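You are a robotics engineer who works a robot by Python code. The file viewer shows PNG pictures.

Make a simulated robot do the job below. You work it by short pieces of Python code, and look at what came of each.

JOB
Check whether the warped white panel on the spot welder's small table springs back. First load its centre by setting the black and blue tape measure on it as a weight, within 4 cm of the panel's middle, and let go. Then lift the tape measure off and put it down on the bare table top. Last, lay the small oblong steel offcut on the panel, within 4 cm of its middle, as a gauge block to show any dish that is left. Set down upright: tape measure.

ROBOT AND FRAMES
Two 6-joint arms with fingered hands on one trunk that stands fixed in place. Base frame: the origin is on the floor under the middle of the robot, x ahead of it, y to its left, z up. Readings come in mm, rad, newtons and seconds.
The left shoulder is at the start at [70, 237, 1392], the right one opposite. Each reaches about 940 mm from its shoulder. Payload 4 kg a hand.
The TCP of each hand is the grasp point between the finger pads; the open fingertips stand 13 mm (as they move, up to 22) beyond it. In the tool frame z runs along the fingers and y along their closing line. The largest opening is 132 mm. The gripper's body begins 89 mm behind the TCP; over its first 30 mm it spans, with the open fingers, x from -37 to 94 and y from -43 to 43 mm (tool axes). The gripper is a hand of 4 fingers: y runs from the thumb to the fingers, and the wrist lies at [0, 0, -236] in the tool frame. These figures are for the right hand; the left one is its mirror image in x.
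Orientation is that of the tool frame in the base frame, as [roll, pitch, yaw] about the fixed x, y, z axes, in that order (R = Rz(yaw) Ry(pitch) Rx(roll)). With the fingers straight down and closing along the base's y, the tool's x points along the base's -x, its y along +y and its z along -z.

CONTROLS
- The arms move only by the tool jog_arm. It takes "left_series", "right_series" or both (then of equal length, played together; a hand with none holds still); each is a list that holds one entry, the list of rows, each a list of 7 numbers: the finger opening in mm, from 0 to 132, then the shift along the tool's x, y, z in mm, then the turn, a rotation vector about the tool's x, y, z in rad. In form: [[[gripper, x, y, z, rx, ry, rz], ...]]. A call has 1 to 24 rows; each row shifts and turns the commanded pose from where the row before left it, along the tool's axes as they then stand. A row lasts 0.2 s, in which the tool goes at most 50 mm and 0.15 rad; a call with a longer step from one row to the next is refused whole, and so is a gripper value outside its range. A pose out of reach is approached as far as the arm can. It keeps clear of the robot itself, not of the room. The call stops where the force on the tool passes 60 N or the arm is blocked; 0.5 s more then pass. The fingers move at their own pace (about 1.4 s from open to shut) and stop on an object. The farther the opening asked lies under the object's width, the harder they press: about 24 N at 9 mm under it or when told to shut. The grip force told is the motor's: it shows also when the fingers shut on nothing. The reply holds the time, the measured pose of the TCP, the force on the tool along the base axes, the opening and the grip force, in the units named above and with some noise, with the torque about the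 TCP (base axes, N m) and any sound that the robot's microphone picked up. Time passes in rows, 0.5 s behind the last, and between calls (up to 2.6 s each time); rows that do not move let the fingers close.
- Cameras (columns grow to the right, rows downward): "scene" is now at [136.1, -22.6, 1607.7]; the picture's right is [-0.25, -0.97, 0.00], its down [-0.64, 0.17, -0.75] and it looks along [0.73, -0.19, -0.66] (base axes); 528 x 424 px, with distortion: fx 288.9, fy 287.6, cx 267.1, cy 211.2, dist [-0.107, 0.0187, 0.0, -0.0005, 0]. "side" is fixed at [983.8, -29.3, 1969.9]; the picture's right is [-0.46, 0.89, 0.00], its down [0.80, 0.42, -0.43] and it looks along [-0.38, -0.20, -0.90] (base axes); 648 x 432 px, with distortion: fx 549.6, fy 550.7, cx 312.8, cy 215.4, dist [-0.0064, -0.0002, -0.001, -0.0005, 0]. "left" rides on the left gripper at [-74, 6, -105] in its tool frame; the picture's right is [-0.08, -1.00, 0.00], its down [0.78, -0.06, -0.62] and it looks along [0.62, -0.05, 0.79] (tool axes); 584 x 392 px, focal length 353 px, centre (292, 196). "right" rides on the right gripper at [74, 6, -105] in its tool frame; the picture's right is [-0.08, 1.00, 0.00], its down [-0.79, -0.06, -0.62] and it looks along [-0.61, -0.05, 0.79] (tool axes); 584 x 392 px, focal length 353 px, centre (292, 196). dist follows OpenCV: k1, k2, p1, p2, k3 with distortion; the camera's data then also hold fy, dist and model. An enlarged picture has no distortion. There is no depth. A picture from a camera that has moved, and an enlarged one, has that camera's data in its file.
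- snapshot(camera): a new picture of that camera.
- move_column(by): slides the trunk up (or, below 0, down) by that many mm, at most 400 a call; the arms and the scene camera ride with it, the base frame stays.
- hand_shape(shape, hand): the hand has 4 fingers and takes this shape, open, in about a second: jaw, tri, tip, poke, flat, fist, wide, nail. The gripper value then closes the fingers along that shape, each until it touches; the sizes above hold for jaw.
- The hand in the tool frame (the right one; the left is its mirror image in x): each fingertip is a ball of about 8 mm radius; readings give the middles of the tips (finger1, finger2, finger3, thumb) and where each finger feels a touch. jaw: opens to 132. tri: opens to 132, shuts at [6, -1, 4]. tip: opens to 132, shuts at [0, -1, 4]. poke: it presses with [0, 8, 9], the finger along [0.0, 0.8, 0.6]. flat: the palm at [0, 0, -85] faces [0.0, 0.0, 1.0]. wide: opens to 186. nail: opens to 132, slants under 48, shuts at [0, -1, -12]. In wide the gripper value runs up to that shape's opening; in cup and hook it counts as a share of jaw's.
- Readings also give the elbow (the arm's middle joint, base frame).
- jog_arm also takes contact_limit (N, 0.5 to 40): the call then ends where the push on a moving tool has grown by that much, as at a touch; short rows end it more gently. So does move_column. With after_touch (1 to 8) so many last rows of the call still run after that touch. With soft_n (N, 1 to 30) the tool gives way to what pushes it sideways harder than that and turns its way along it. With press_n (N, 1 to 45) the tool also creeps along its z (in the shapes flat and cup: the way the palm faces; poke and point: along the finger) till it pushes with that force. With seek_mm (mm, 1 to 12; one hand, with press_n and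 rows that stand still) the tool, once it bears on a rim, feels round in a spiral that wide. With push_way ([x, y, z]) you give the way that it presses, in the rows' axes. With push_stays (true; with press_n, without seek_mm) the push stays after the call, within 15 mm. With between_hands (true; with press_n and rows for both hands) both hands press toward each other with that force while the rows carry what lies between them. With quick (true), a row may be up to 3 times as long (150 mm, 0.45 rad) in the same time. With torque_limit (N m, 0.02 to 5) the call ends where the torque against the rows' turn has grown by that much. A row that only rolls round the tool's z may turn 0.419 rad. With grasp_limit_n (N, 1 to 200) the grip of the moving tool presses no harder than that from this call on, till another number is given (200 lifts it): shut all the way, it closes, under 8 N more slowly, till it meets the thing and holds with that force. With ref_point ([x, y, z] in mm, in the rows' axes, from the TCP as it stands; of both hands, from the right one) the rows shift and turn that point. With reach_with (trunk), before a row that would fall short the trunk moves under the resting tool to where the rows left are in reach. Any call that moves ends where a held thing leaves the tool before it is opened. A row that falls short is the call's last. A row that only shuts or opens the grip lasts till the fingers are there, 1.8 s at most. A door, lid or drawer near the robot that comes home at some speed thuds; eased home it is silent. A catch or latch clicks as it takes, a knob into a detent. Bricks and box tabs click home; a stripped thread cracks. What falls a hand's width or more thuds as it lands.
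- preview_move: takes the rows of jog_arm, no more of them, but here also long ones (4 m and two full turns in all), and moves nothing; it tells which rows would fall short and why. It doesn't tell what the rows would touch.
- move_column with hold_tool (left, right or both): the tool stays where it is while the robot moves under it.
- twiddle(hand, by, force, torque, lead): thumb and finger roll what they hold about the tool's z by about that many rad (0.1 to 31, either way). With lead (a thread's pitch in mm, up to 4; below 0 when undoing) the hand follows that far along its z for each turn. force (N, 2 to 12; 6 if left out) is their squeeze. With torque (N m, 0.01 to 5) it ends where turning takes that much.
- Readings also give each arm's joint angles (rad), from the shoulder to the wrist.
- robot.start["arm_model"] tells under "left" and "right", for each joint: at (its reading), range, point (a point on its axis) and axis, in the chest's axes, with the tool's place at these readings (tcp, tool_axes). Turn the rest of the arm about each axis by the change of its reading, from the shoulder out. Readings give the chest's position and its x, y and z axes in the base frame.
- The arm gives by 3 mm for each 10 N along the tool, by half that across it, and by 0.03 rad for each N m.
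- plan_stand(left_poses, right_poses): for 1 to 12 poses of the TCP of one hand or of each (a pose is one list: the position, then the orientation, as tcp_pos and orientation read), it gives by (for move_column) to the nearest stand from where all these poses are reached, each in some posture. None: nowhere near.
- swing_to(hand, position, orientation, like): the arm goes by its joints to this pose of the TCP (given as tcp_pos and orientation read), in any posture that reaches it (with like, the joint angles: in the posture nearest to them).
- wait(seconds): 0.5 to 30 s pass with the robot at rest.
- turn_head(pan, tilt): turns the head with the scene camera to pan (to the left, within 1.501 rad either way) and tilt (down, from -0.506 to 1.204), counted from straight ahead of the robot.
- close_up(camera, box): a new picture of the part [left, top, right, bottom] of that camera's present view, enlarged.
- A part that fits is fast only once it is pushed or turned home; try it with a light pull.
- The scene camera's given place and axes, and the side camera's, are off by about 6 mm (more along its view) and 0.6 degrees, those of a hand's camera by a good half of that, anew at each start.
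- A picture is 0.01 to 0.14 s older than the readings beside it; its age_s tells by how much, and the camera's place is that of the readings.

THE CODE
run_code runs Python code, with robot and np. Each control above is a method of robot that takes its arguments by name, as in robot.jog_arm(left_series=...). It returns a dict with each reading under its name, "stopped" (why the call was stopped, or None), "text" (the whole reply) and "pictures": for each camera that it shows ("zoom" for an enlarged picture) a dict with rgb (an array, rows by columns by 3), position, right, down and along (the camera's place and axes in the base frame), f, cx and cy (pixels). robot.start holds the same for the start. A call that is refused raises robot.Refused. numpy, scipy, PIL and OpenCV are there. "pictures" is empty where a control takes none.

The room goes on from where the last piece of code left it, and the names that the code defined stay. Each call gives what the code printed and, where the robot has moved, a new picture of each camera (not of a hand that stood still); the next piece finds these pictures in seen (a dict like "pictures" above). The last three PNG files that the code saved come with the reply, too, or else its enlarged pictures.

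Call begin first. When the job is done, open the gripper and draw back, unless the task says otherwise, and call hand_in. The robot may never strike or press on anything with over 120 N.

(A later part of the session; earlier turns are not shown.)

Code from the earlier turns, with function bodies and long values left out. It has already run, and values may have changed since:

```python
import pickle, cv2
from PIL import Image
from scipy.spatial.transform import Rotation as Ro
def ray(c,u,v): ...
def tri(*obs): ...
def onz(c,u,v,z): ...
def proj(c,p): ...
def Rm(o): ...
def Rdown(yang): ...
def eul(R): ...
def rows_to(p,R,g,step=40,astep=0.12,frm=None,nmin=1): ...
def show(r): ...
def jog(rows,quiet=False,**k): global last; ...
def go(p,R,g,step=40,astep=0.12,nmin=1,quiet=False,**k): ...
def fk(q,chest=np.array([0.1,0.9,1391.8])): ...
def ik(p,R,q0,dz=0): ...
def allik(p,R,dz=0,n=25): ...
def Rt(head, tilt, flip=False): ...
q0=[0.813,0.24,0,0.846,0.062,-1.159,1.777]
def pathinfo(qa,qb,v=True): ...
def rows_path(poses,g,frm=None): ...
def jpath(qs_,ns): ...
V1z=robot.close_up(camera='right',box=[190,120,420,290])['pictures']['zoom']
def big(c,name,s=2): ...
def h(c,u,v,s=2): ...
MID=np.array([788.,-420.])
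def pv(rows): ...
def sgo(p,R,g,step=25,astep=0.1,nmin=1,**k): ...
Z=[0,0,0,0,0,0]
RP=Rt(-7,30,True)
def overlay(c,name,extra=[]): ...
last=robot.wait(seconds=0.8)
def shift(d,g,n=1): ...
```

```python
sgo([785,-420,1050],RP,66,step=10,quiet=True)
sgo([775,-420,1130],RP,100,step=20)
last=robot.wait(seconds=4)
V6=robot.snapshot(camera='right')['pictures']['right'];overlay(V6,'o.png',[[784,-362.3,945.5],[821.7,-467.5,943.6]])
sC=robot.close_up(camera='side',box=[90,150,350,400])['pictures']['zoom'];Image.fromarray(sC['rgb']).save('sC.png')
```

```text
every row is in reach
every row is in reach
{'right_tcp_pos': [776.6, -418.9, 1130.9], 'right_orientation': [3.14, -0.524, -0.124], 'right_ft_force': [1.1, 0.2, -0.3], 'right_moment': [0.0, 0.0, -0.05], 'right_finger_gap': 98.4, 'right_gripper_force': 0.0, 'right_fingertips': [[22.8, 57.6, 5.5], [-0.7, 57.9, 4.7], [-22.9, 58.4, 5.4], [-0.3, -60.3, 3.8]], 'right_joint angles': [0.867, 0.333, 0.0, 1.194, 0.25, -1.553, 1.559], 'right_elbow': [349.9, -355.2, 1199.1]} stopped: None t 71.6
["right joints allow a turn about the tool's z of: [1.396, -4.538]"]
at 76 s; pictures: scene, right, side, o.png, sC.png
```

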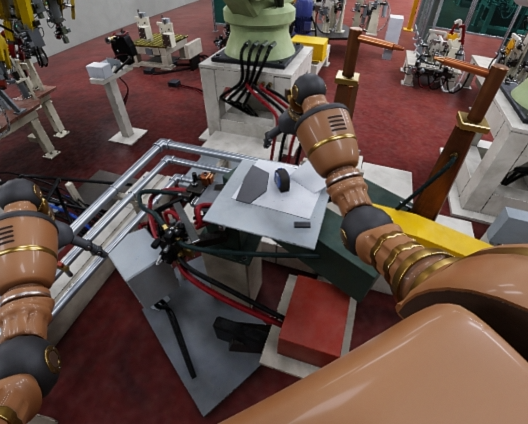

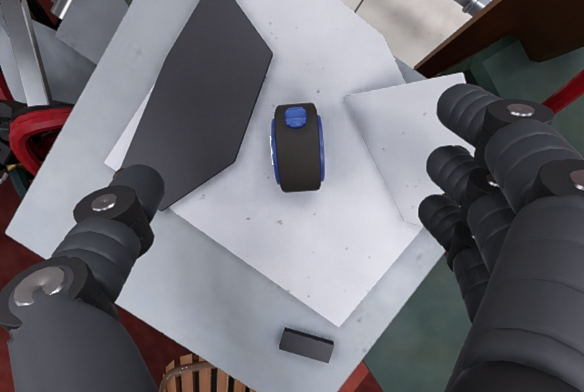

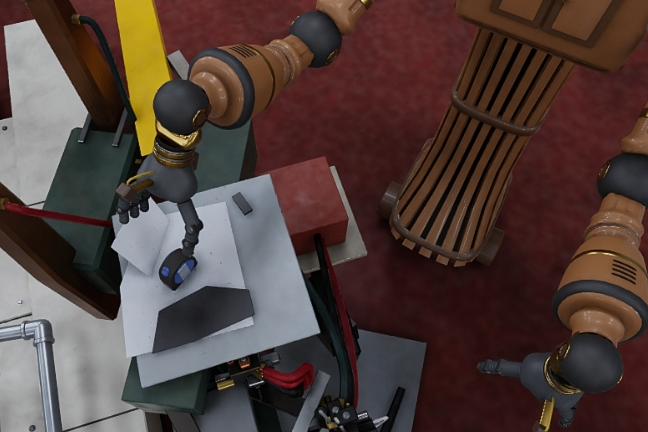

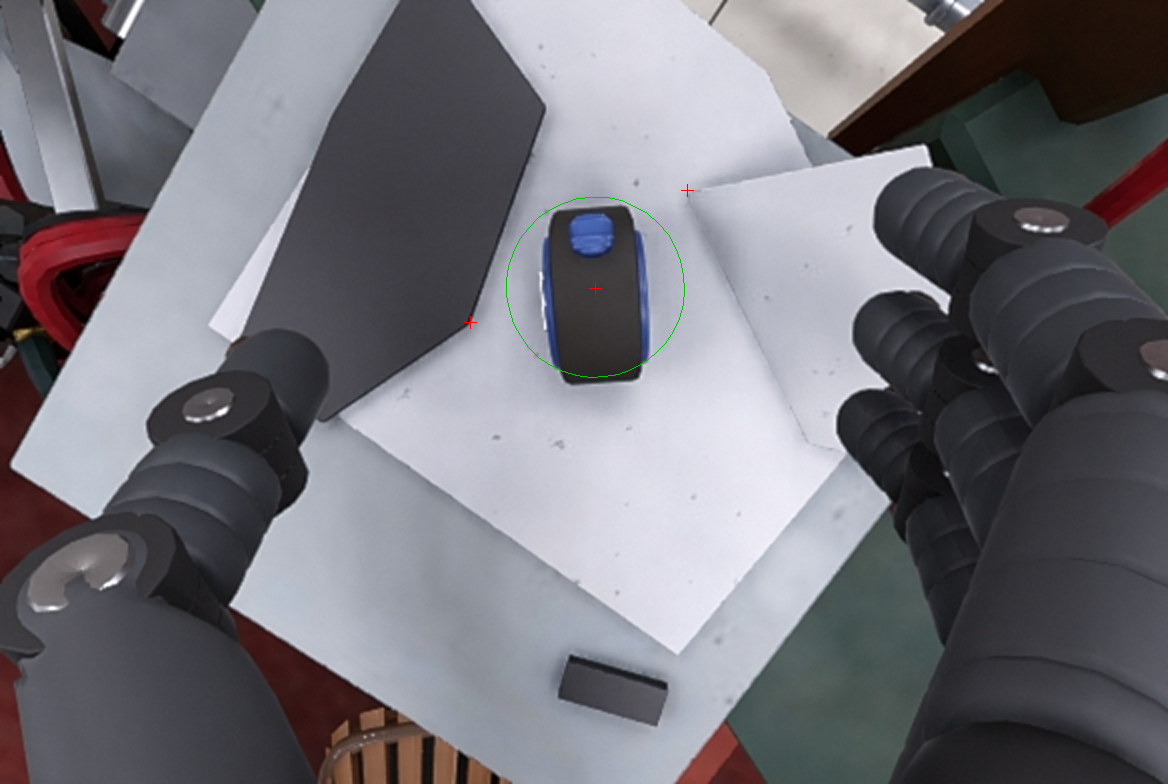

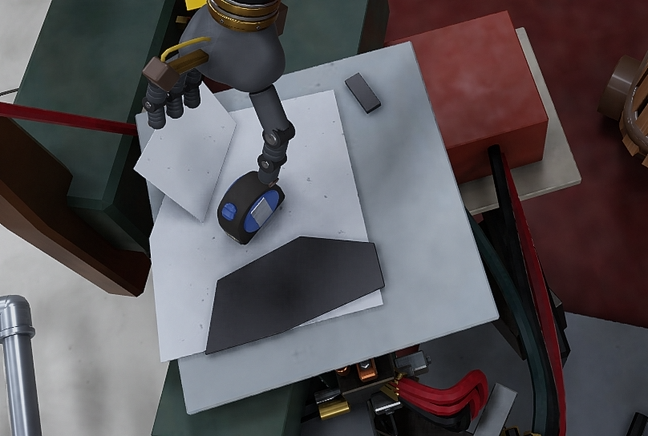

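```python
tc=onz(*h(V6,597,294),974);print(tc,np.linalg.norm(tc[:2]-MID))
sgo([785.5,-420,1040],RP,70,step=15,quiet=True)
sgo([785.5,-420,979],RP,70,step=8,contact_limit=5)
```

```text
[ 785.652 -421.072  974.   ] 2.5808482796360956
every row is in reach
every row is in reach
{'right_tcp_pos': [787.6, -418.2, 977.3], 'right_orientation': [-3.133, -0.523, -0.126], 'right_ft_force': [0.6, -0.7, 0.4], 'right_moment': [-0.01, 0.01, 0.01], 'right_finger_gap': 69.6, 'right_gripper_force': 0.1, 'right_fingertips': [[23.3, 43.5, 4.9], [0.2, 42.1, 4.9], [-23.5, 43.0, 4.9], [-0.1, -43.4, 4.3]], 'right_joint angles': [0.778, 0.286, 0.0, 0.899, 0.239, -1.175, 1.511], 'right_elbow': [334.7, -339.5, 1170.7]} stopped: None t 81.0
["right joints allow a turn about the tool's z of: [1.396, -4.538]"]
at 81 s; pictures: scene, right, side
```

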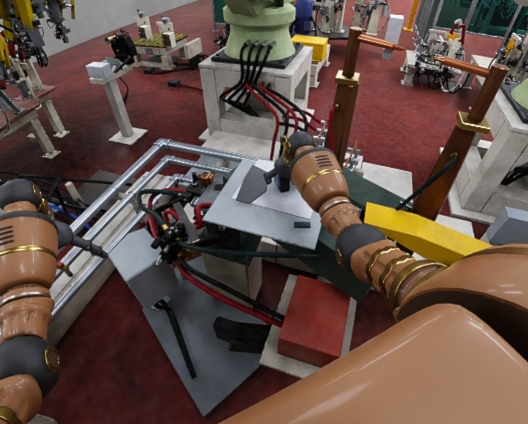

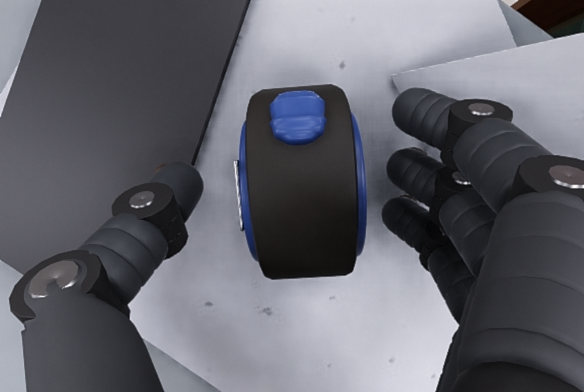

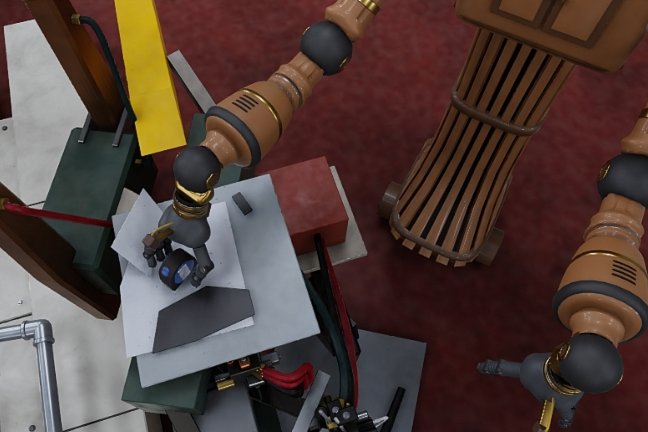

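```python
sgo([785.8,-420.3,978.5],RP,70,nmin=2,quiet=True)
jog([[g,*Z] for g in (62,52,46,42,38,34,30,26,22,22,22,22)],grasp_limit_n=20)
zg=last['right_tcp_pos'][2];Rg=Rm(last['right_orientation'])
if len(last.get('right_touch',[]))>=3:
    sgo([786,-420,1045],RP,22,step=8,quiet=True)
    last=robot.wait(seconds=0.8);show(last)
```

```text
every row is in reach
{'right_tcp_pos': [786.8, -420.7, 978.7], 'right_orientation': [3.136, -0.525, -0.119], 'right_ft_force': [-1.2, 0.7, -0.5], 'right_mean force': [-0.04, 0.07, 0.05], 'right_moment': [-0.04, 0.0, -0.04], 'right_finger_gap': 31.0, 'right_gripper_force': 20.2, 'right_fingertips': [[22.7, 22.7, 5.7], [-0.3, 22.4, 3.9], [-22.8, 22.5, 5.4], [0.1, -20.3, 2.2]], 'right_touch': [[22.6, 17.3, 4.0], [0.2, 18.1, 3.6], [-23.3, 18.2, 4.9], [-0.4, -14.3, 1.6]], 'right_joint angles': [0.77, 0.288, 0.0, 0.918, 0.23, -1.18, 1.513], 'right_elbow': [333.2, -339.8, 1168.1]} stopped: None t 85.9
["right joints allow a turn about the tool's z of: [1.396, -4.538]"]
every row is in reach
{'right_tcp_pos': [787.6, -420.3, 1043.7], 'right_orientation': [-3.138, -0.519, -0.127], 'right_ft_force': [0.1, -0.2, -2.0], 'right_mean force': [0.0, -0.02, -2.68], 'right_moment': [0.01, -0.01, -0.01], 'right_finger_gap': 31.0, 'right_gripper_force': 20.6, 'right_fingertips': [[22.7, 22.7, 5.7], [-0.3, 22.4, 3.9], [-22.8, 22.5, 5.4], [0.1, -20.3, 2.2]], 'right_touch': [[23.4, 17.6, 4.3], [0.7, 18.1, 3.9], [-23.5, 17.9, 5.8], [0.2, -14.7, 1.7]], 'right_joint angles': [0.81, 0.309, 0.0, 1.038, 0.243, -1.344, 1.536], 'right_elbow': [341.7, -345.4, 1178.4]} stopped: None t 89.0
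at 89 s; pictures: scene, right, side
```

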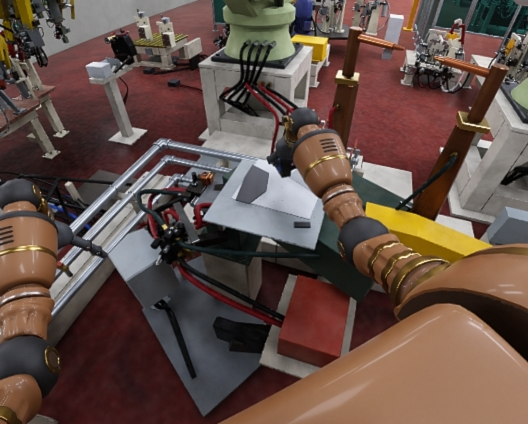

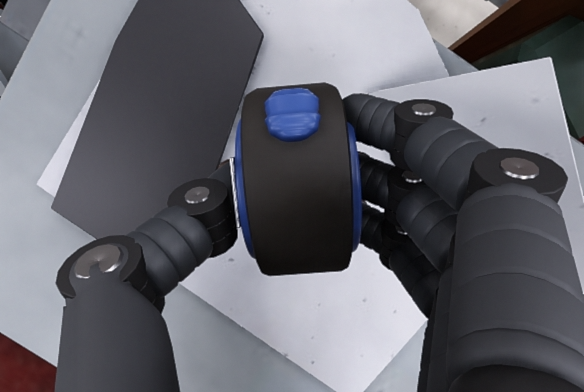

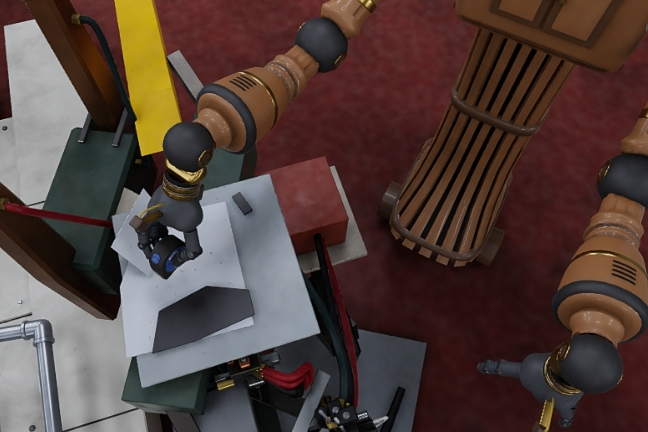

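```python
RB=Rt(45,30,True)
sgo([726,-238,1045],RB,22,step=15,astep=0.07,quiet=True)
sgo([726,-238,995],RB,22,step=8)
```

```text
every row is in reach
every row is in reach
{'right_tcp_pos': [727.2, -232.9, 995.9], 'right_orientation': [-3.138, -0.526, 0.788], 'right_ft_force': [-0.2, 0.2, -3.2], 'right_moment': [-0.02, -0.03, 0.01], 'right_finger_gap': 31.0, 'right_gripper_force': 20.2, 'right_fingertips': [[22.7, 22.7, 5.7], [-0.3, 22.4, 3.9], [-22.8, 22.5, 5.4], [0.1, -20.3, 2.2]], 'right_touch': [[22.6, 17.9, 3.6], [0.2, 17.8, 4.5], [-23.1, 17.7, 5.1], [1.0, -13.6, 1.4]], 'right_joint angles': [0.651, 0.161, 0.0, 1.211, 0.52, -1.503, 0.771], 'right_elbow': [310.2, -293.2, 1126.2]} stopped: None t 95.5
["right joints allow a turn about the tool's z of: [2.094, -3.665]"]
at 95 s; pictures: scene, right, side
```

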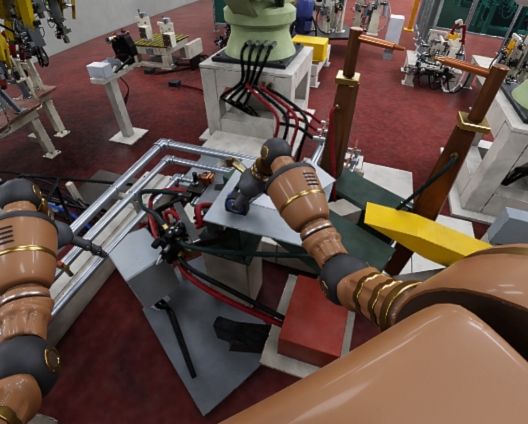

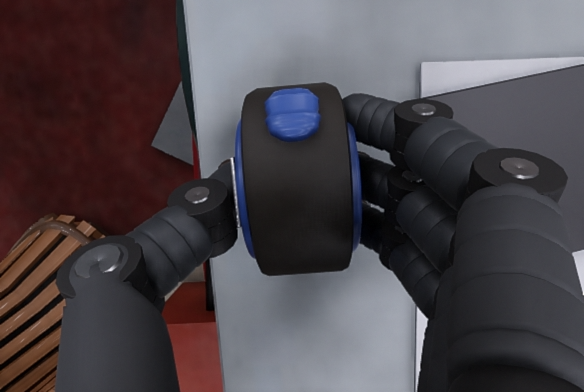

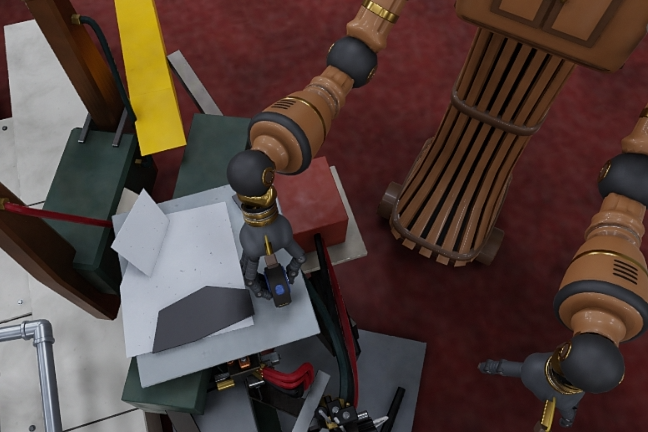

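```python
sgo([727,-237,970],RB,22,step=1.5,contact_limit=3)
last=robot.wait(seconds=0.8);show(last)
```

```text
every row is in reach
{'right_tcp_pos': [729.8, -237.6, 974.9], 'right_orientation': [3.13, -0.521, 0.787], 'right_ft_force': [0.9, -0.1, 0.0], 'right_moment': [0.0, -0.01, -0.01], 'right_finger_gap': 31.0, 'right_gripper_force': 20.0, 'right_fingertips': [[22.7, 22.7, 5.7], [-0.3, 22.4, 3.9], [-22.8, 22.5, 5.4], [0.1, -20.3, 2.2]], 'right_touch': [[23.3, 18.5, 4.0], [-0.3, 17.5, 4.6], [-23.2, 17.3, 4.9], [0.1, -13.9, 2.0]], 'right_joint angles': [0.635, 0.161, 0.0, 1.182, 0.511, -1.457, 0.75], 'right_elbow': [305.1, -294.8, 1128.0]} stopped: stopped in row 17 (right hand): the force on the tool changed by as much as was asked; the commanded pose now lies on the row's line, as far along as the tool got t 99.3
["right joints allow a turn about the tool's z of: [2.269, -3.665]", "stopped in row 17 (right hand): the force on the tool changed by as much as was asked; the commanded pose now lies on the row's line, as far along as the tool got"]
{'right_tcp_pos': [728.2, -238.0, 975.6], 'right_orientation': [3.13, -0.521, 0.787], 'right_ft_force': [0.0, -0.2, -0.8], 'right_mean force': [0.44, -0.12, -1.02], 'right_moment': [0.01, -0.02, -0.01], 'right_finger_gap': 31.0, 'right_gripper_force': 20.4, 'right_fingertips': [[22.7, 22.7, 5.7], [-0.3, 22.4, 3.9], [-22.8, 22.5, 5.4], [0.1, -20.3, 2.2]], 'right_touch': [[23.0, 17.7, 3.8], [0.6, 17.6, 4.0], [-22.7, 18.3, 5.2], [0.7, -14.4, 2.2]], 'right_joint angles': [0.634, 0.162, 0.0, 1.183, 0.513, -1.459, 0.75], 'right_elbow': [303.2, -293.9, 1126.6]} stopped: None t 100.1
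at 100 s; pictures: scene, right, side
```

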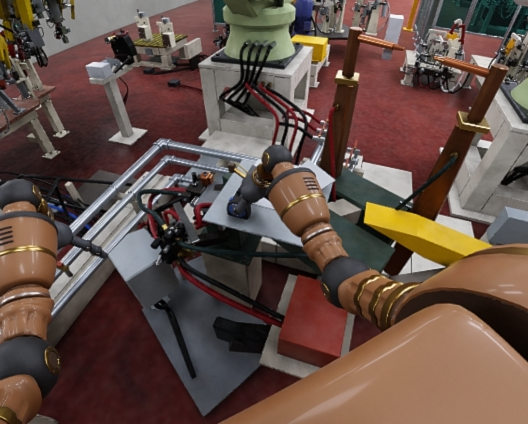

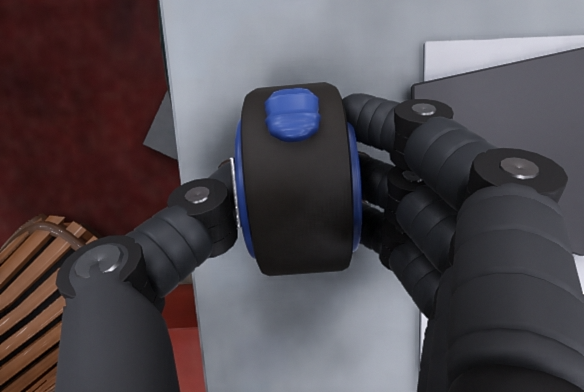

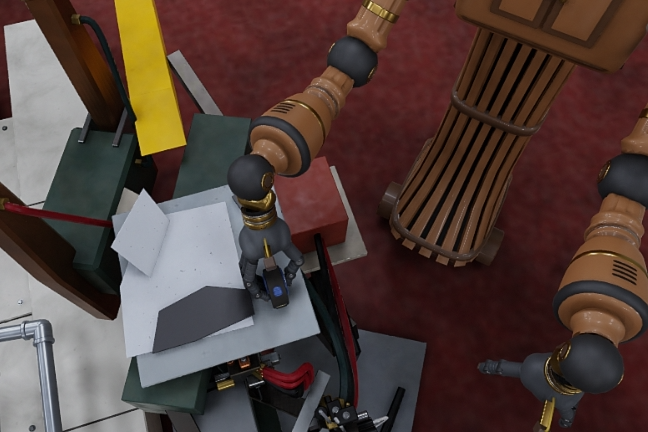

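```python
jog(shift([0,0,-0.4],22)+[[22,*Z]]*2,quiet=True)
jog([[g,*Z] for g in (30,36,42,50,58,66,66,66)],quiet=True)
sgo([728,-238,1060],RB,66,step=10,quiet=True)
RO=Rt(62.5,25,True)
sgo([606,-380,1060],RO,66,step=20,quiet=True)
last=robot.hand_shape(shape='tip',hand='right');show(last)
jog([[45,*Z]]*7)
for t in (20,22,25):
    print(t,ik(np.array([786,-420,948.]),Rt(-10,t,True),q0)[:2],ik(np.array([599,-392,943.]),Rt(62.5,t,True),q0)[:2])
```

```text
every row is in reach
every row is in reach
{'right_tcp_pos': [607.5, -378.9, 1059.3], 'right_orientation': [-3.134, -0.435, 1.089], 'right_ft_force': [0.1, 0.3, -0.2], 'right_moment': [0.0, 0.0, -0.01], 'right_finger_gap': 131.3, 'right_gripper_force': 0.1, 'right_fingertips': [[23.3, 99.2, -9.3], [-0.3, 73.3, 6.1], [-23.1, 101.1, -10.4], [0.7, -72.4, 4.8]], 'right_joint angles': [0.513, 0.59, 0.0, 1.494, 0.974, -1.813, 0.576], 'right_elbow': [243.9, -436.6, 1149.3]} stopped: None t 110.7
{'right_tcp_pos': [606.2, -378.5, 1059.4], 'right_orientation': [-3.134, -0.435, 1.089], 'right_ft_force': [-0.3, -0.1, -0.9], 'right_mean force': [-0.03, 0.12, -0.06], 'right_moment': [0.0, 0.04, 0.02], 'right_finger_gap': 45.1, 'right_gripper_force': 0.1, 'right_fingertips': [[23.2, 103.5, -12.0], [-0.3, 30.4, 5.1], [-23.1, 101.1, -10.4], [0.3, -31.7, 2.6]], 'right_joint angles': [0.513, 0.59, 0.0, 1.497, 0.976, -1.815, 0.576], 'right_elbow': [243.9, -436.6, 1149.3]} stopped: None t 114.8
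["right joints allow a turn about the tool's z of: [2.443, -3.491]"]
20 (array([ 1.   ,  0.254,  0.   ,  0.467,  0.157, -1.134,  1.513]), np.float64(1.6045064753359615e-12)) (array([ 0.42 ,  0.51 ,  0.   ,  1.339,  0.8  , -1.653,  0.414]), np.float64(4.1352930520195884e-13))
22 (array([ 0.939,  0.258,  0.   ,  0.573,  0.169, -1.145,  1.525]), np.float64(9.156439797258145e-13)) (array([ 0.41 ,  0.525,  0.   ,  1.334,  0.847, -1.629,  0.407]), np.float64(8.036360914940596e-13))
25 (array([ 0.868,  0.263,  0.   ,  0.688,  0.182, -1.137,  1.54 ]), np.float64(2.5767155376452026e-13)) (array([ 0.396,  0.546,  0.   ,  1.325,  0.917, -1.594,  0.394]), np.float64(5.396666838164721e-13))
at 115 s; pictures: scene, right, side
```

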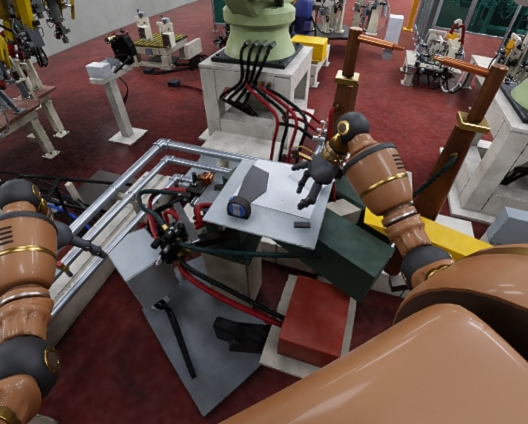

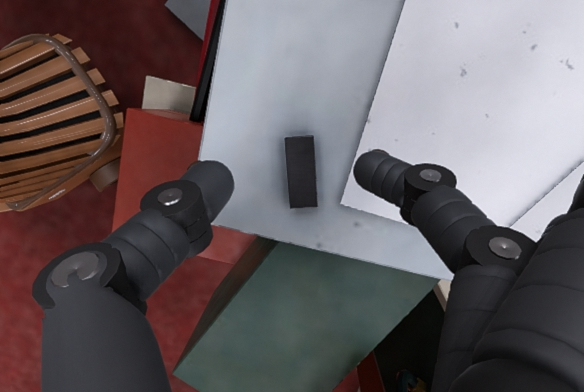

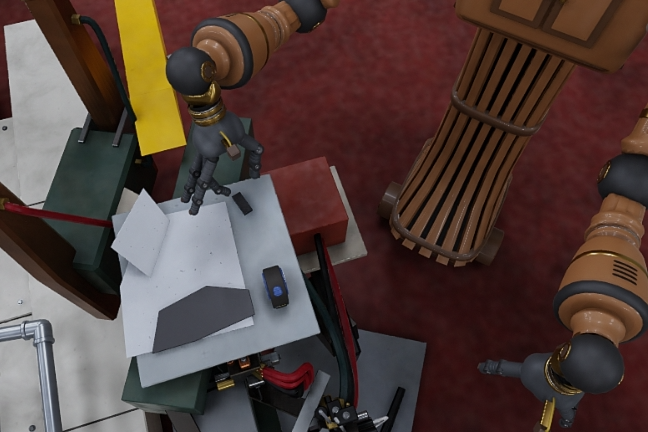

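```python
V7=robot.snapshot(camera='right')['pictures']['right']
V7z=robot.close_up(camera='right',box=[235,125,375,220])['pictures']['zoom']
Bz=robot.close_up(camera='scene',box=[258,190,346,260])['pictures']['zoom']
big(V7z,'a.png');big(Bz,'b.png')
Image.fromarray(V6['rgb'][310:380,260:365]).resize((1050,700),Image.BICUBIC).save('c.png')
```

```text
at 115 s; pictures: a.png, b.png, c.png
```

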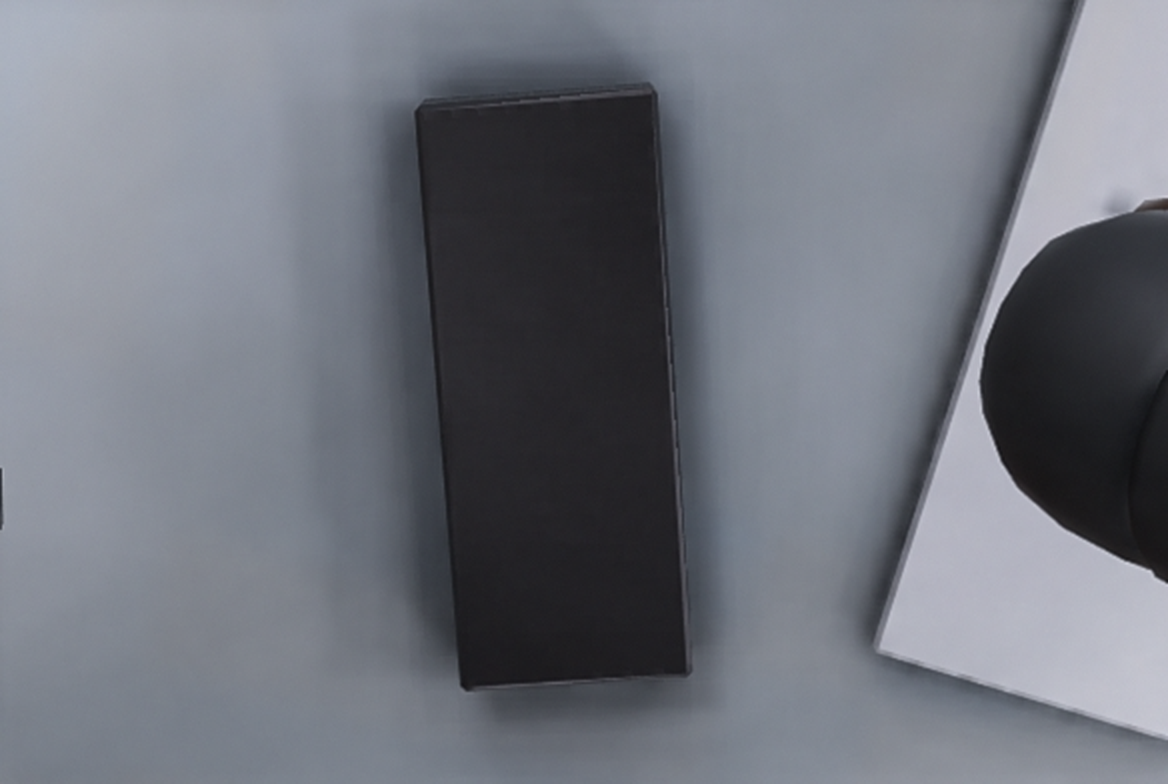

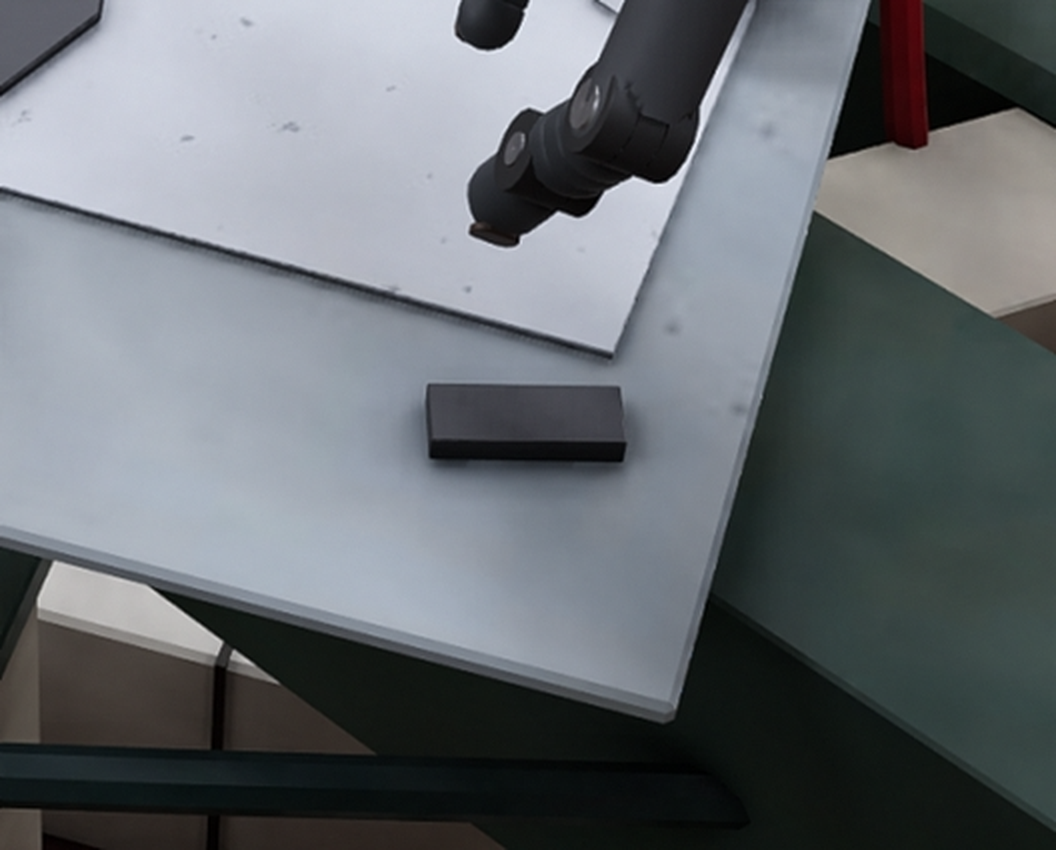

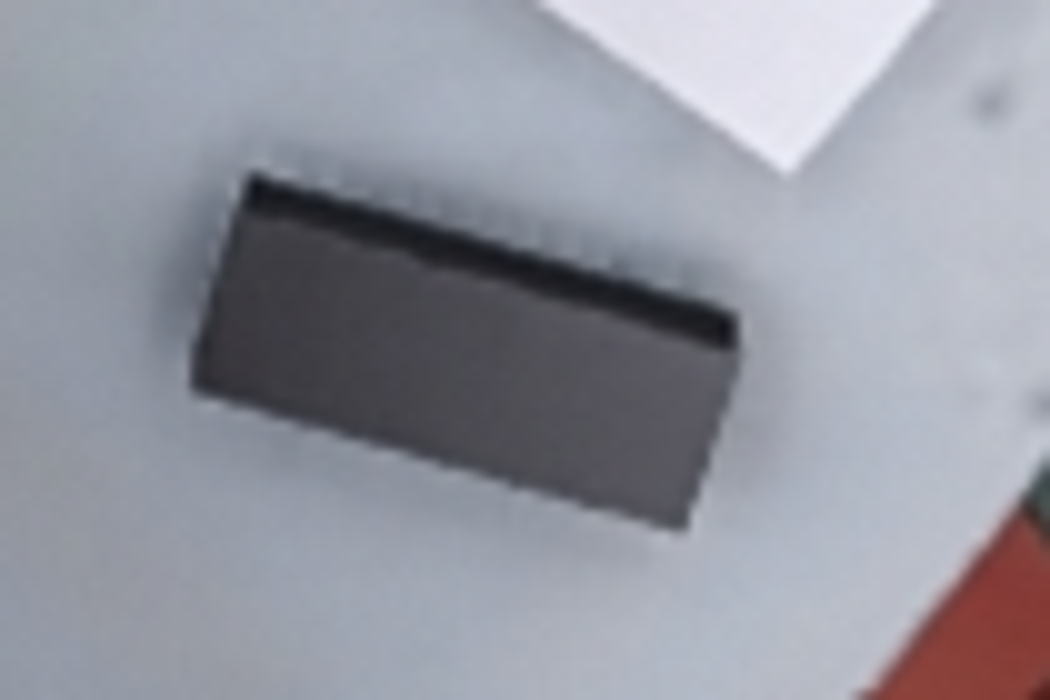

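```python
def c6(u,v): return (V6,260+(u+.5)/10-.5,310+(v+.5)/10-.5)
T=[tri(h(V7z,657,92),h(V1z,750,548),c6(240,213)),tri(h(V7z,692,674),h(V1z,929,669),c6(738,352)),tri(h(V7z,461,690),h(V1z,883,738),c6(686,533)),tri(h(V7z,416,108),h(V1z,707,618),c6(190,387))]
for t in T:print(t)
oc=np.mean([t[0] for t in T],0);print(oc)
# thickness from the scene picture
p=onz(*h(Bz,626,442),946);
for d in (6,7,8,9,10): print(d,proj(Bz,p-[0,0,d])*2+.5, end=' | ')
print()
p=onz(*c6(738,352),946)
for d in (6,7,8,9,10): print(d,(proj(V6,p-[0,0,d])-[260,310]+.5)*10, end=' | ')
print()
cs=np.array([onz(*h(V7z,*uv),946) for uv in [(657,92),(692,674),(461,690),(416,108)]]);print(cs,cs.mean(0))
print('panel corner',tri(h(V7z,881,652),h(V1z,964,607),c6(788,178)))
```

```text
(array([ 619.507, -374.65 ,  950.322]), [0.4, 0.2, 0.1])
(array([ 597.078, -418.133,  949.236]), [0.4, 0.4, 0.1])
(array([ 579.739, -409.652,  948.959]), [0.4, 0.1, 0.4])
(array([ 602.242, -366.25 ,  949.114]), [0.2, 0.3, 0.1])
[ 599.641 -392.171  949.408]
6 [623.608 457.39 ] | 7 [623.185 459.961] | 8 [622.762 462.528] | 9 [622.339 465.091] | 10 [621.918 467.649] | 
6 [733.494 317.825] | 7 [732.703 312.192] | 8 [731.917 306.592] | 9 [731.136 301.023] | 10 [730.359 295.486] | 
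[[ 619.477 -375.295  946.   ]
 [ 597.112 -418.882  946.   ]
 [ 579.503 -410.007  946.   ]
 [ 602.058 -366.21   946.   ]] [ 599.538 -392.599  946.   ]
panel corner (array([ 611.524, -425.623,  945.316]), [0.2, 0.2, 0.2])
at 115 s; pictures: none, as the robot has not moved
```

```python
sgo([606,-380,1115],RO,45,step=15,quiet=True)
rows=[[45,0,0,0,0,0,-np.pi/22]]*22
if pv(rows): jog(rows)
def Rr_(head,tilt,roll):
    R=Rt(head,tilt,False);hd=np.array([np.cos(np.radians(head)),np.sin(np.radians(head)),0])
    return Ro.from_rotvec(hd*np.radians(roll)).as_matrix()@R   # +roll lifts the finger (+y) side
RO2=Rr_(62.8,22,3);print(RO2)
OC=np.array([599.6,-392.4])
def tcp_for(c,R,z):  # pinch point (0,-1,4) at c
    return np.array([c[0],c[1],z])-R@np.array([0,-1,4.])
sgo(tcp_for(OC,RO2,1000),RO2,40,step=15)
```

```text
every row is in reach
every row is in reach
{'right_tcp_pos': [606.5, -382.1, 1117.5], 'right_orientation': [-3.137, 0.437, -2.044], 'right_ft_force': [-0.2, -0.2, -0.5], 'right_moment': [-0.01, 0.05, -0.01], 'right_finger_gap': 45.1, 'right_gripper_force': 0.0, 'right_fingertips': [[23.2, 103.5, -12.0], [-0.3, 30.4, 5.1], [-23.1, 101.1, -10.4], [0.3, -31.7, 2.6]], 'right_joint angles': [0.595, 0.621, 0.0, 1.541, 1.023, -1.908, -2.505], 'right_elbow': [258.0, -445.3, 1168.2]} stopped: None t 121.7
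["right joints allow a turn about the tool's z of: [5.411, -0.349]"]
[[-0.441 -0.888  0.128]
 [-0.816  0.456  0.355]
 [-0.374  0.052 -0.926]]
every row is in reach
{'right_tcp_pos': [598.8, -391.1, 1003.9], 'right_orientation': [3.085, 0.384, -2.071], 'right_ft_force': [0.2, -0.4, 0.4], 'right_moment': [-0.03, 0.06, 0.03], 'right_finger_gap': 38.2, 'right_gripper_force': 0.0, 'right_fingertips': [[22.4, 103.3, -13.6], [0.4, 27.1, 4.6], [-22.5, 101.9, -11.9], [-0.2, -29.6, 3.6]], 'right_joint angles': [0.483, 0.562, 0.0, 1.388, 0.908, -1.782, -2.651], 'right_elbow': [239.7, -425.9, 1139.5]} stopped: None t 124.6
["right joints allow a turn about the tool's z of: [5.585, -0.349]"]
at 125 s; pictures: scene, right, side
```

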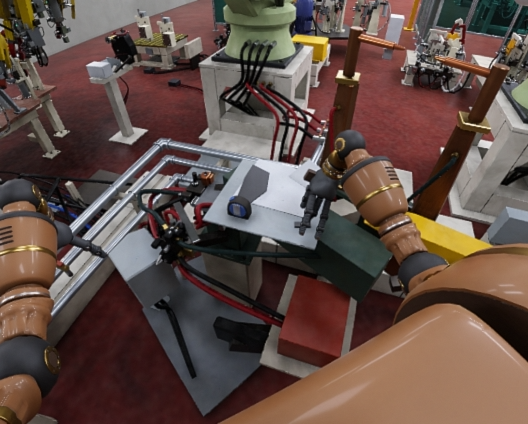

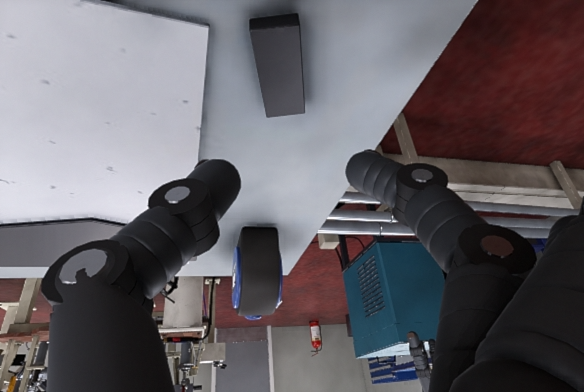

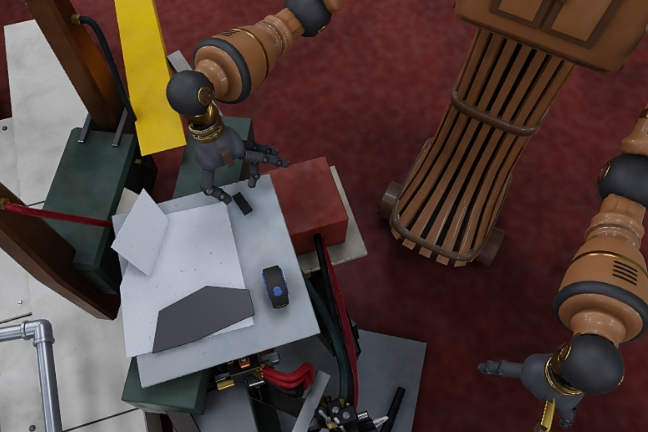

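```python
sgo(tcp_for(OC,RO2,966),RO2,32,step=6,contact_limit=4)
V8=robot.snapshot(camera='right')['pictures']['right']
im=cv2.resize(V8['rgb'],None,fx=2,fy=2,interpolation=cv2.INTER_CUBIC)
cv2.polylines(im,[np.array([proj(V8,p)*2+.5 for p in cs]).round().astype(np.int32)],True,(0,255,0),1)
R=Rm(last['right_orientation']);p0=np.array(last['right_tcp_pos'])
for f in last['right_fingertips']:
    p=p0+R@np.array(f);print(p);cv2.drawMarker(im,tuple((proj(V8,p)*2+.5).astype(int).tolist()),(255,0,0),cv2.MARKER_CROSS,12,1)
Image.fromarray(im).save('o.png')
```

```text
every row is in reach
{'right_tcp_pos': [599.3, -396.0, 968.6], 'right_orientation': [3.082, 0.386, -2.064], 'right_ft_force': [0.1, 1.1, 0.1], 'right_moment': [-0.02, -0.02, 0.0], 'right_finger_gap': 30.7, 'right_gripper_force': 0.1, 'right_fingertips': [[22.9, 103.2, -12.3], [-0.2, 23.2, 4.6], [-23.3, 100.7, -9.7], [-0.2, -26.1, 4.2]], 'right_joint angles': [0.464, 0.541, 0.0, 1.318, 0.88, -1.719, -2.717], 'right_elbow': [236.1, -424.1, 1131.2]} stopped: None t 126.3
["right joints allow a turn about the tool's z of: [5.585, -0.175]"]
[ 495.878 -372.37   977.047]
[ 579.32  -383.678  965.701]
[ 518.692 -334.868  991.899]
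[ 623.14  -406.148  963.351]
at 126 s; pictures: scene, right, side, o.png
```

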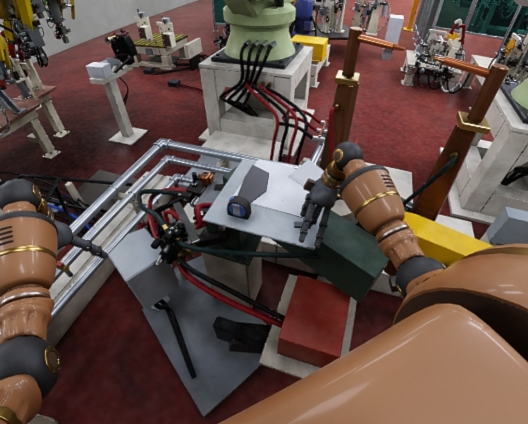

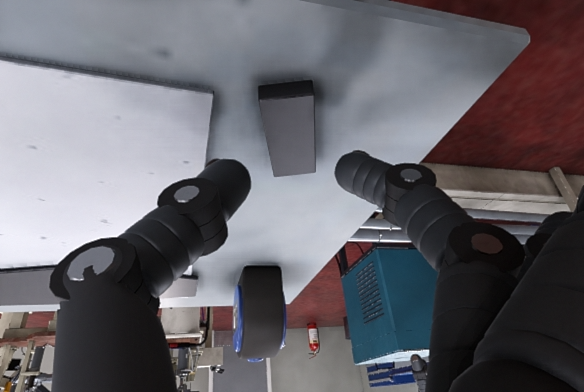

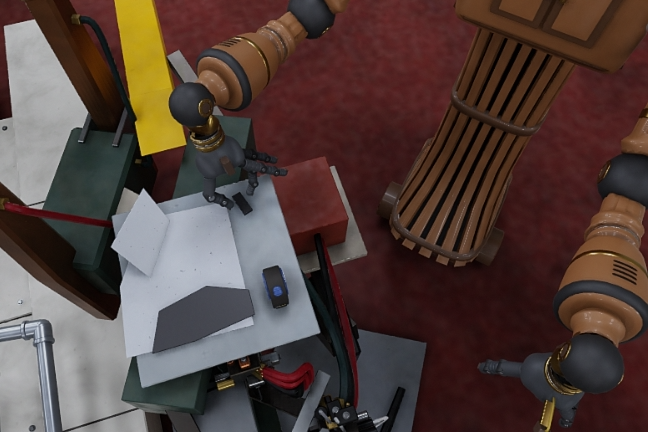

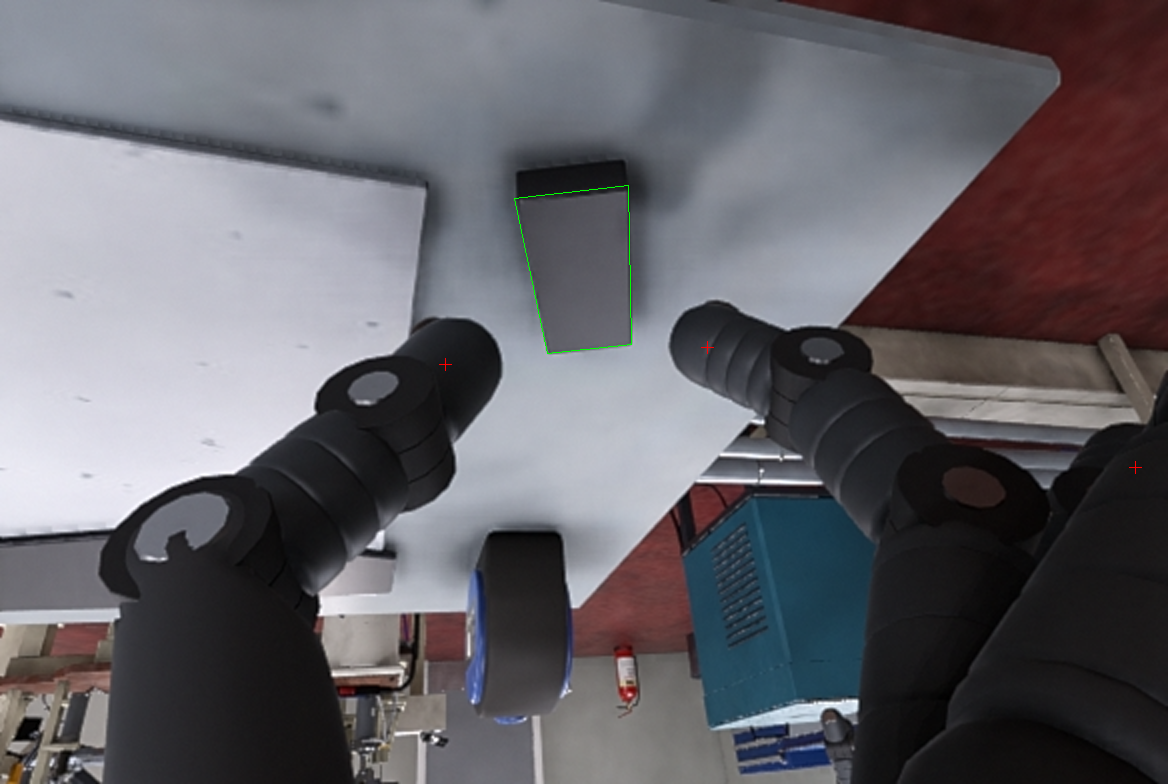

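```python
RO3=Rr_(62.8,22,-0.5)
OC2=OC+1.0*RO3[:2,1]
sgo(tcp_for(OC2,RO3,958),RO3,32,step=3,nmin=3,contact_limit=4,quiet=True)
last=robot.wait(seconds=0.5)
def tips():
    R=Rm(last['right_orientation']);p0=np.array(last['right_tcp_pos'])
    return np.array([p0+R@np.array(f) for f in last['right_fingertips']])
print(tips(),tips()[[1,3]].mean(0))
sgo(tcp_for(OC2,RO3,943),RO3,32,step=1,contact_limit=2)
last=robot.wait(seconds=0.5);show(last)
print(tips(),tips()[[1,3]].mean(0))
```

```text
every row is in reach
[[ 492.047 -368.953  964.326]
 [ 575.883 -381.085  957.737]
 [ 514.324 -331.068  979.022]
 [ 619.609 -403.85   958.456]] [ 597.746 -392.467  958.097]
every row is in reach
{'right_tcp_pos': [598.7, -391.2, 953.3], 'right_orientation': [-3.133, 0.379, -2.045], 'right_ft_force': [-0.2, 0.5, 2.0], 'right_moment': [0.0, -0.03, 0.02], 'right_finger_gap': 31.6, 'right_gripper_force': 0.0, 'right_fingertips': [[22.9, 103.2, -12.3], [-0.1, 24.1, 4.9], [-23.3, 100.7, -9.7], [-0.2, -26.1, 4.2]], 'right_touch': [None, [4.9, 23.0, 14.9], None, [6.3, -29.7, 14.9]], 'right_joint angles': [0.405, 0.534, 0.0, 1.372, 0.85, -1.644, -2.714], 'right_elbow': [220.2, -418.3, 1120.0]} stopped: stopped in row 11 (right hand): the force on the tool changed by as much as was asked; the commanded pose now lies on the row's line, as far along as the tool got t 130.7
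["right joints allow a turn about the tool's z of: [5.585, -0.175]", "stopped in row 11 (right hand): the force on the tool changed by as much as was asked; the commanded pose now lies on the row's line, as far along as the tool got"]
{'right_tcp_pos': [598.6, -391.2, 953.2], 'right_orientation': [-3.133, 0.379, -2.045], 'right_ft_force': [0.2, -1.0, 1.2], 'right_mean force': [0.17, -0.06, 1.63], 'right_moment': [0.0, -0.06, 0.03], 'right_finger_gap': 32.2, 'right_gripper_force': 0.1, 'right_fingertips': [[22.9, 103.2, -12.3], [-0.1, 24.1, 4.9], [-23.3, 100.7, -9.7], [-0.2, -26.1, 4.2]], 'right_touch': [None, [4.7, 23.0, 14.4], None, [5.7, -29.5, 15.8]], 'right_joint angles': [0.405, 0.534, 0.0, 1.372, 0.85, -1.644, -2.716], 'right_elbow': [220.2, -418.3, 1120.0]} stopped: None t 131.2
[[ 495.054 -366.713  955.33 ]
 [ 578.103 -378.451  948.493]
 [ 517.333 -328.831  970.028]
 [ 622.608 -401.66   949.581]] [ 600.355 -390.056  949.037]
at 131 s; pictures: scene, right, side
```

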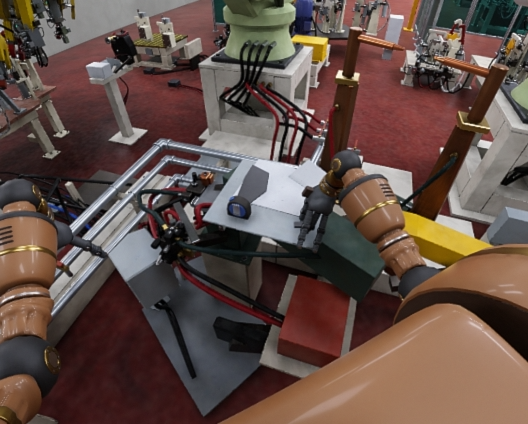

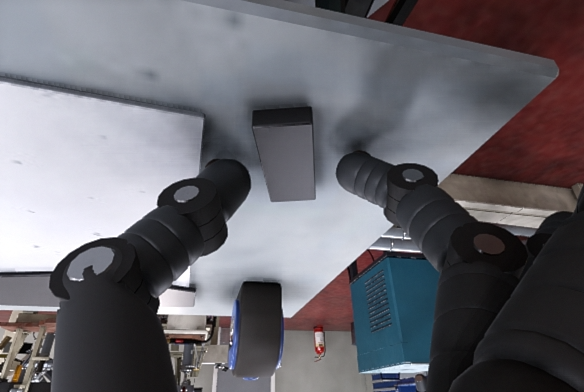

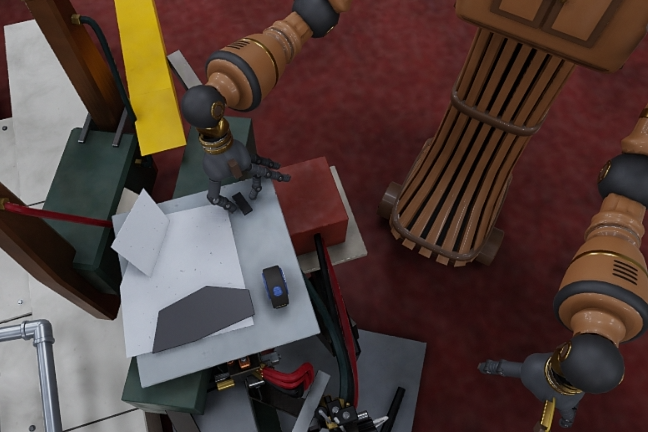

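```python
jog([[g,*Z] for g in (27,23,20,17,14,10,6,6,6,6)],grasp_limit_n=8)
Ga=robot.snapshot(camera='right')['pictures']['right']
jog(shift([0,0,9],6,5))
Gb=robot.snapshot(camera='right')['pictures']['right']
last=robot.wait(seconds=3);show(last)
Gc=robot.snapshot(camera='right')['pictures']['right']
def crop(c): return cv2.resize(c['rgb'][80:240,200:390],None,fx=2.5,fy=2.5,interpolation=cv2.INTER_CUBIC)
Image.fromarray(np.hstack([crop(x) for x in (Ga,Gb,Gc)])).save('g.png')
```

```text
{'right_tcp_pos': [596.9, -394.6, 953.8], 'right_orientation': [-3.133, 0.379, -2.045], 'right_ft_force': [-0.4, -0.4, 0.8], 'right_mean force': [0.57, -0.25, 1.37], 'right_moment': [0.03, 0.03, -0.02], 'right_finger_gap': 21.3, 'right_gripper_force': 5.6, 'right_fingertips': [[23.2, 88.2, -1.7], [-0.5, 13.1, 2.9], [-23.7, 90.8, -2.7], [0.8, -17.1, 2.1]], 'right_touch': [None, [1.9, 8.8, 7.0], None, [2.5, -10.9, 8.0]], 'right_joint angles': [0.405, 0.534, 0.0, 1.37, 0.85, -1.644, -2.716], 'right_elbow': [221.8, -420.8, 1124.3]} stopped: stopped in row 2 (right hand): the held thing left the tool; the commanded pose is now the measured one t 132.3
["right joints allow a turn about the tool's z of: [5.585, -0.175]", 'stopped in row 2 (right hand): the held thing left the tool; the commanded pose is now the measured one']
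{'right_tcp_pos': [597.9, -393.0, 957.8], 'right_orientation': [-3.133, 0.379, -2.045], 'right_ft_force': [0.5, 0.8, 1.1], 'right_moment': [-0.03, 0.0, 0.01], 'right_finger_gap': 9.4, 'right_gripper_force': 6.8, 'right_fingertips': [[23.2, 79.0, 3.2], [-0.4, 6.2, 1.3], [-23.3, 79.8, 3.2], [0.2, -10.5, 1.1]], 'right_joint angles': [0.408, 0.536, 0.0, 1.379, 0.853, -1.653, -2.709], 'right_elbow': [222.7, -420.4, 1123.1]} stopped: stopped in row 5 (right hand): the held thing left the tool; the commanded pose is now the measured one t 133.6
["right joints allow a turn about the tool's z of: [5.585, -0.175]", 'stopped in row 5 (right hand): the held thing left the tool; the commanded pose is now the measured one']
{'right_tcp_pos': [597.9, -392.8, 959.0], 'right_orientation': [-3.133, 0.379, -2.045], 'right_ft_force': [0.0, 0.4, 0.8], 'right_mean force': [0.63, -0.41, 3.62], 'right_moment': [0.02, -0.01, -0.03], 'right_finger_gap': 7.0, 'right_gripper_force': 0.1, 'right_fingertips': [[23.4, 101.3, -11.3], [-0.1, 11.3, 5.5], [-23.4, 102.0, -11.7], [0.6, -13.4, 3.1]], 'right_touch': [None, [3.0, 9.8, 12.3], None, None], 'right_joint angles': [0.408, 0.538, 0.0, 1.379, 0.853, -1.653, -2.709], 'right_elbow': [222.7, -420.4, 1123.1]} stopped: None t 136.6
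at 137 s; pictures: scene, right, side, g.png
```

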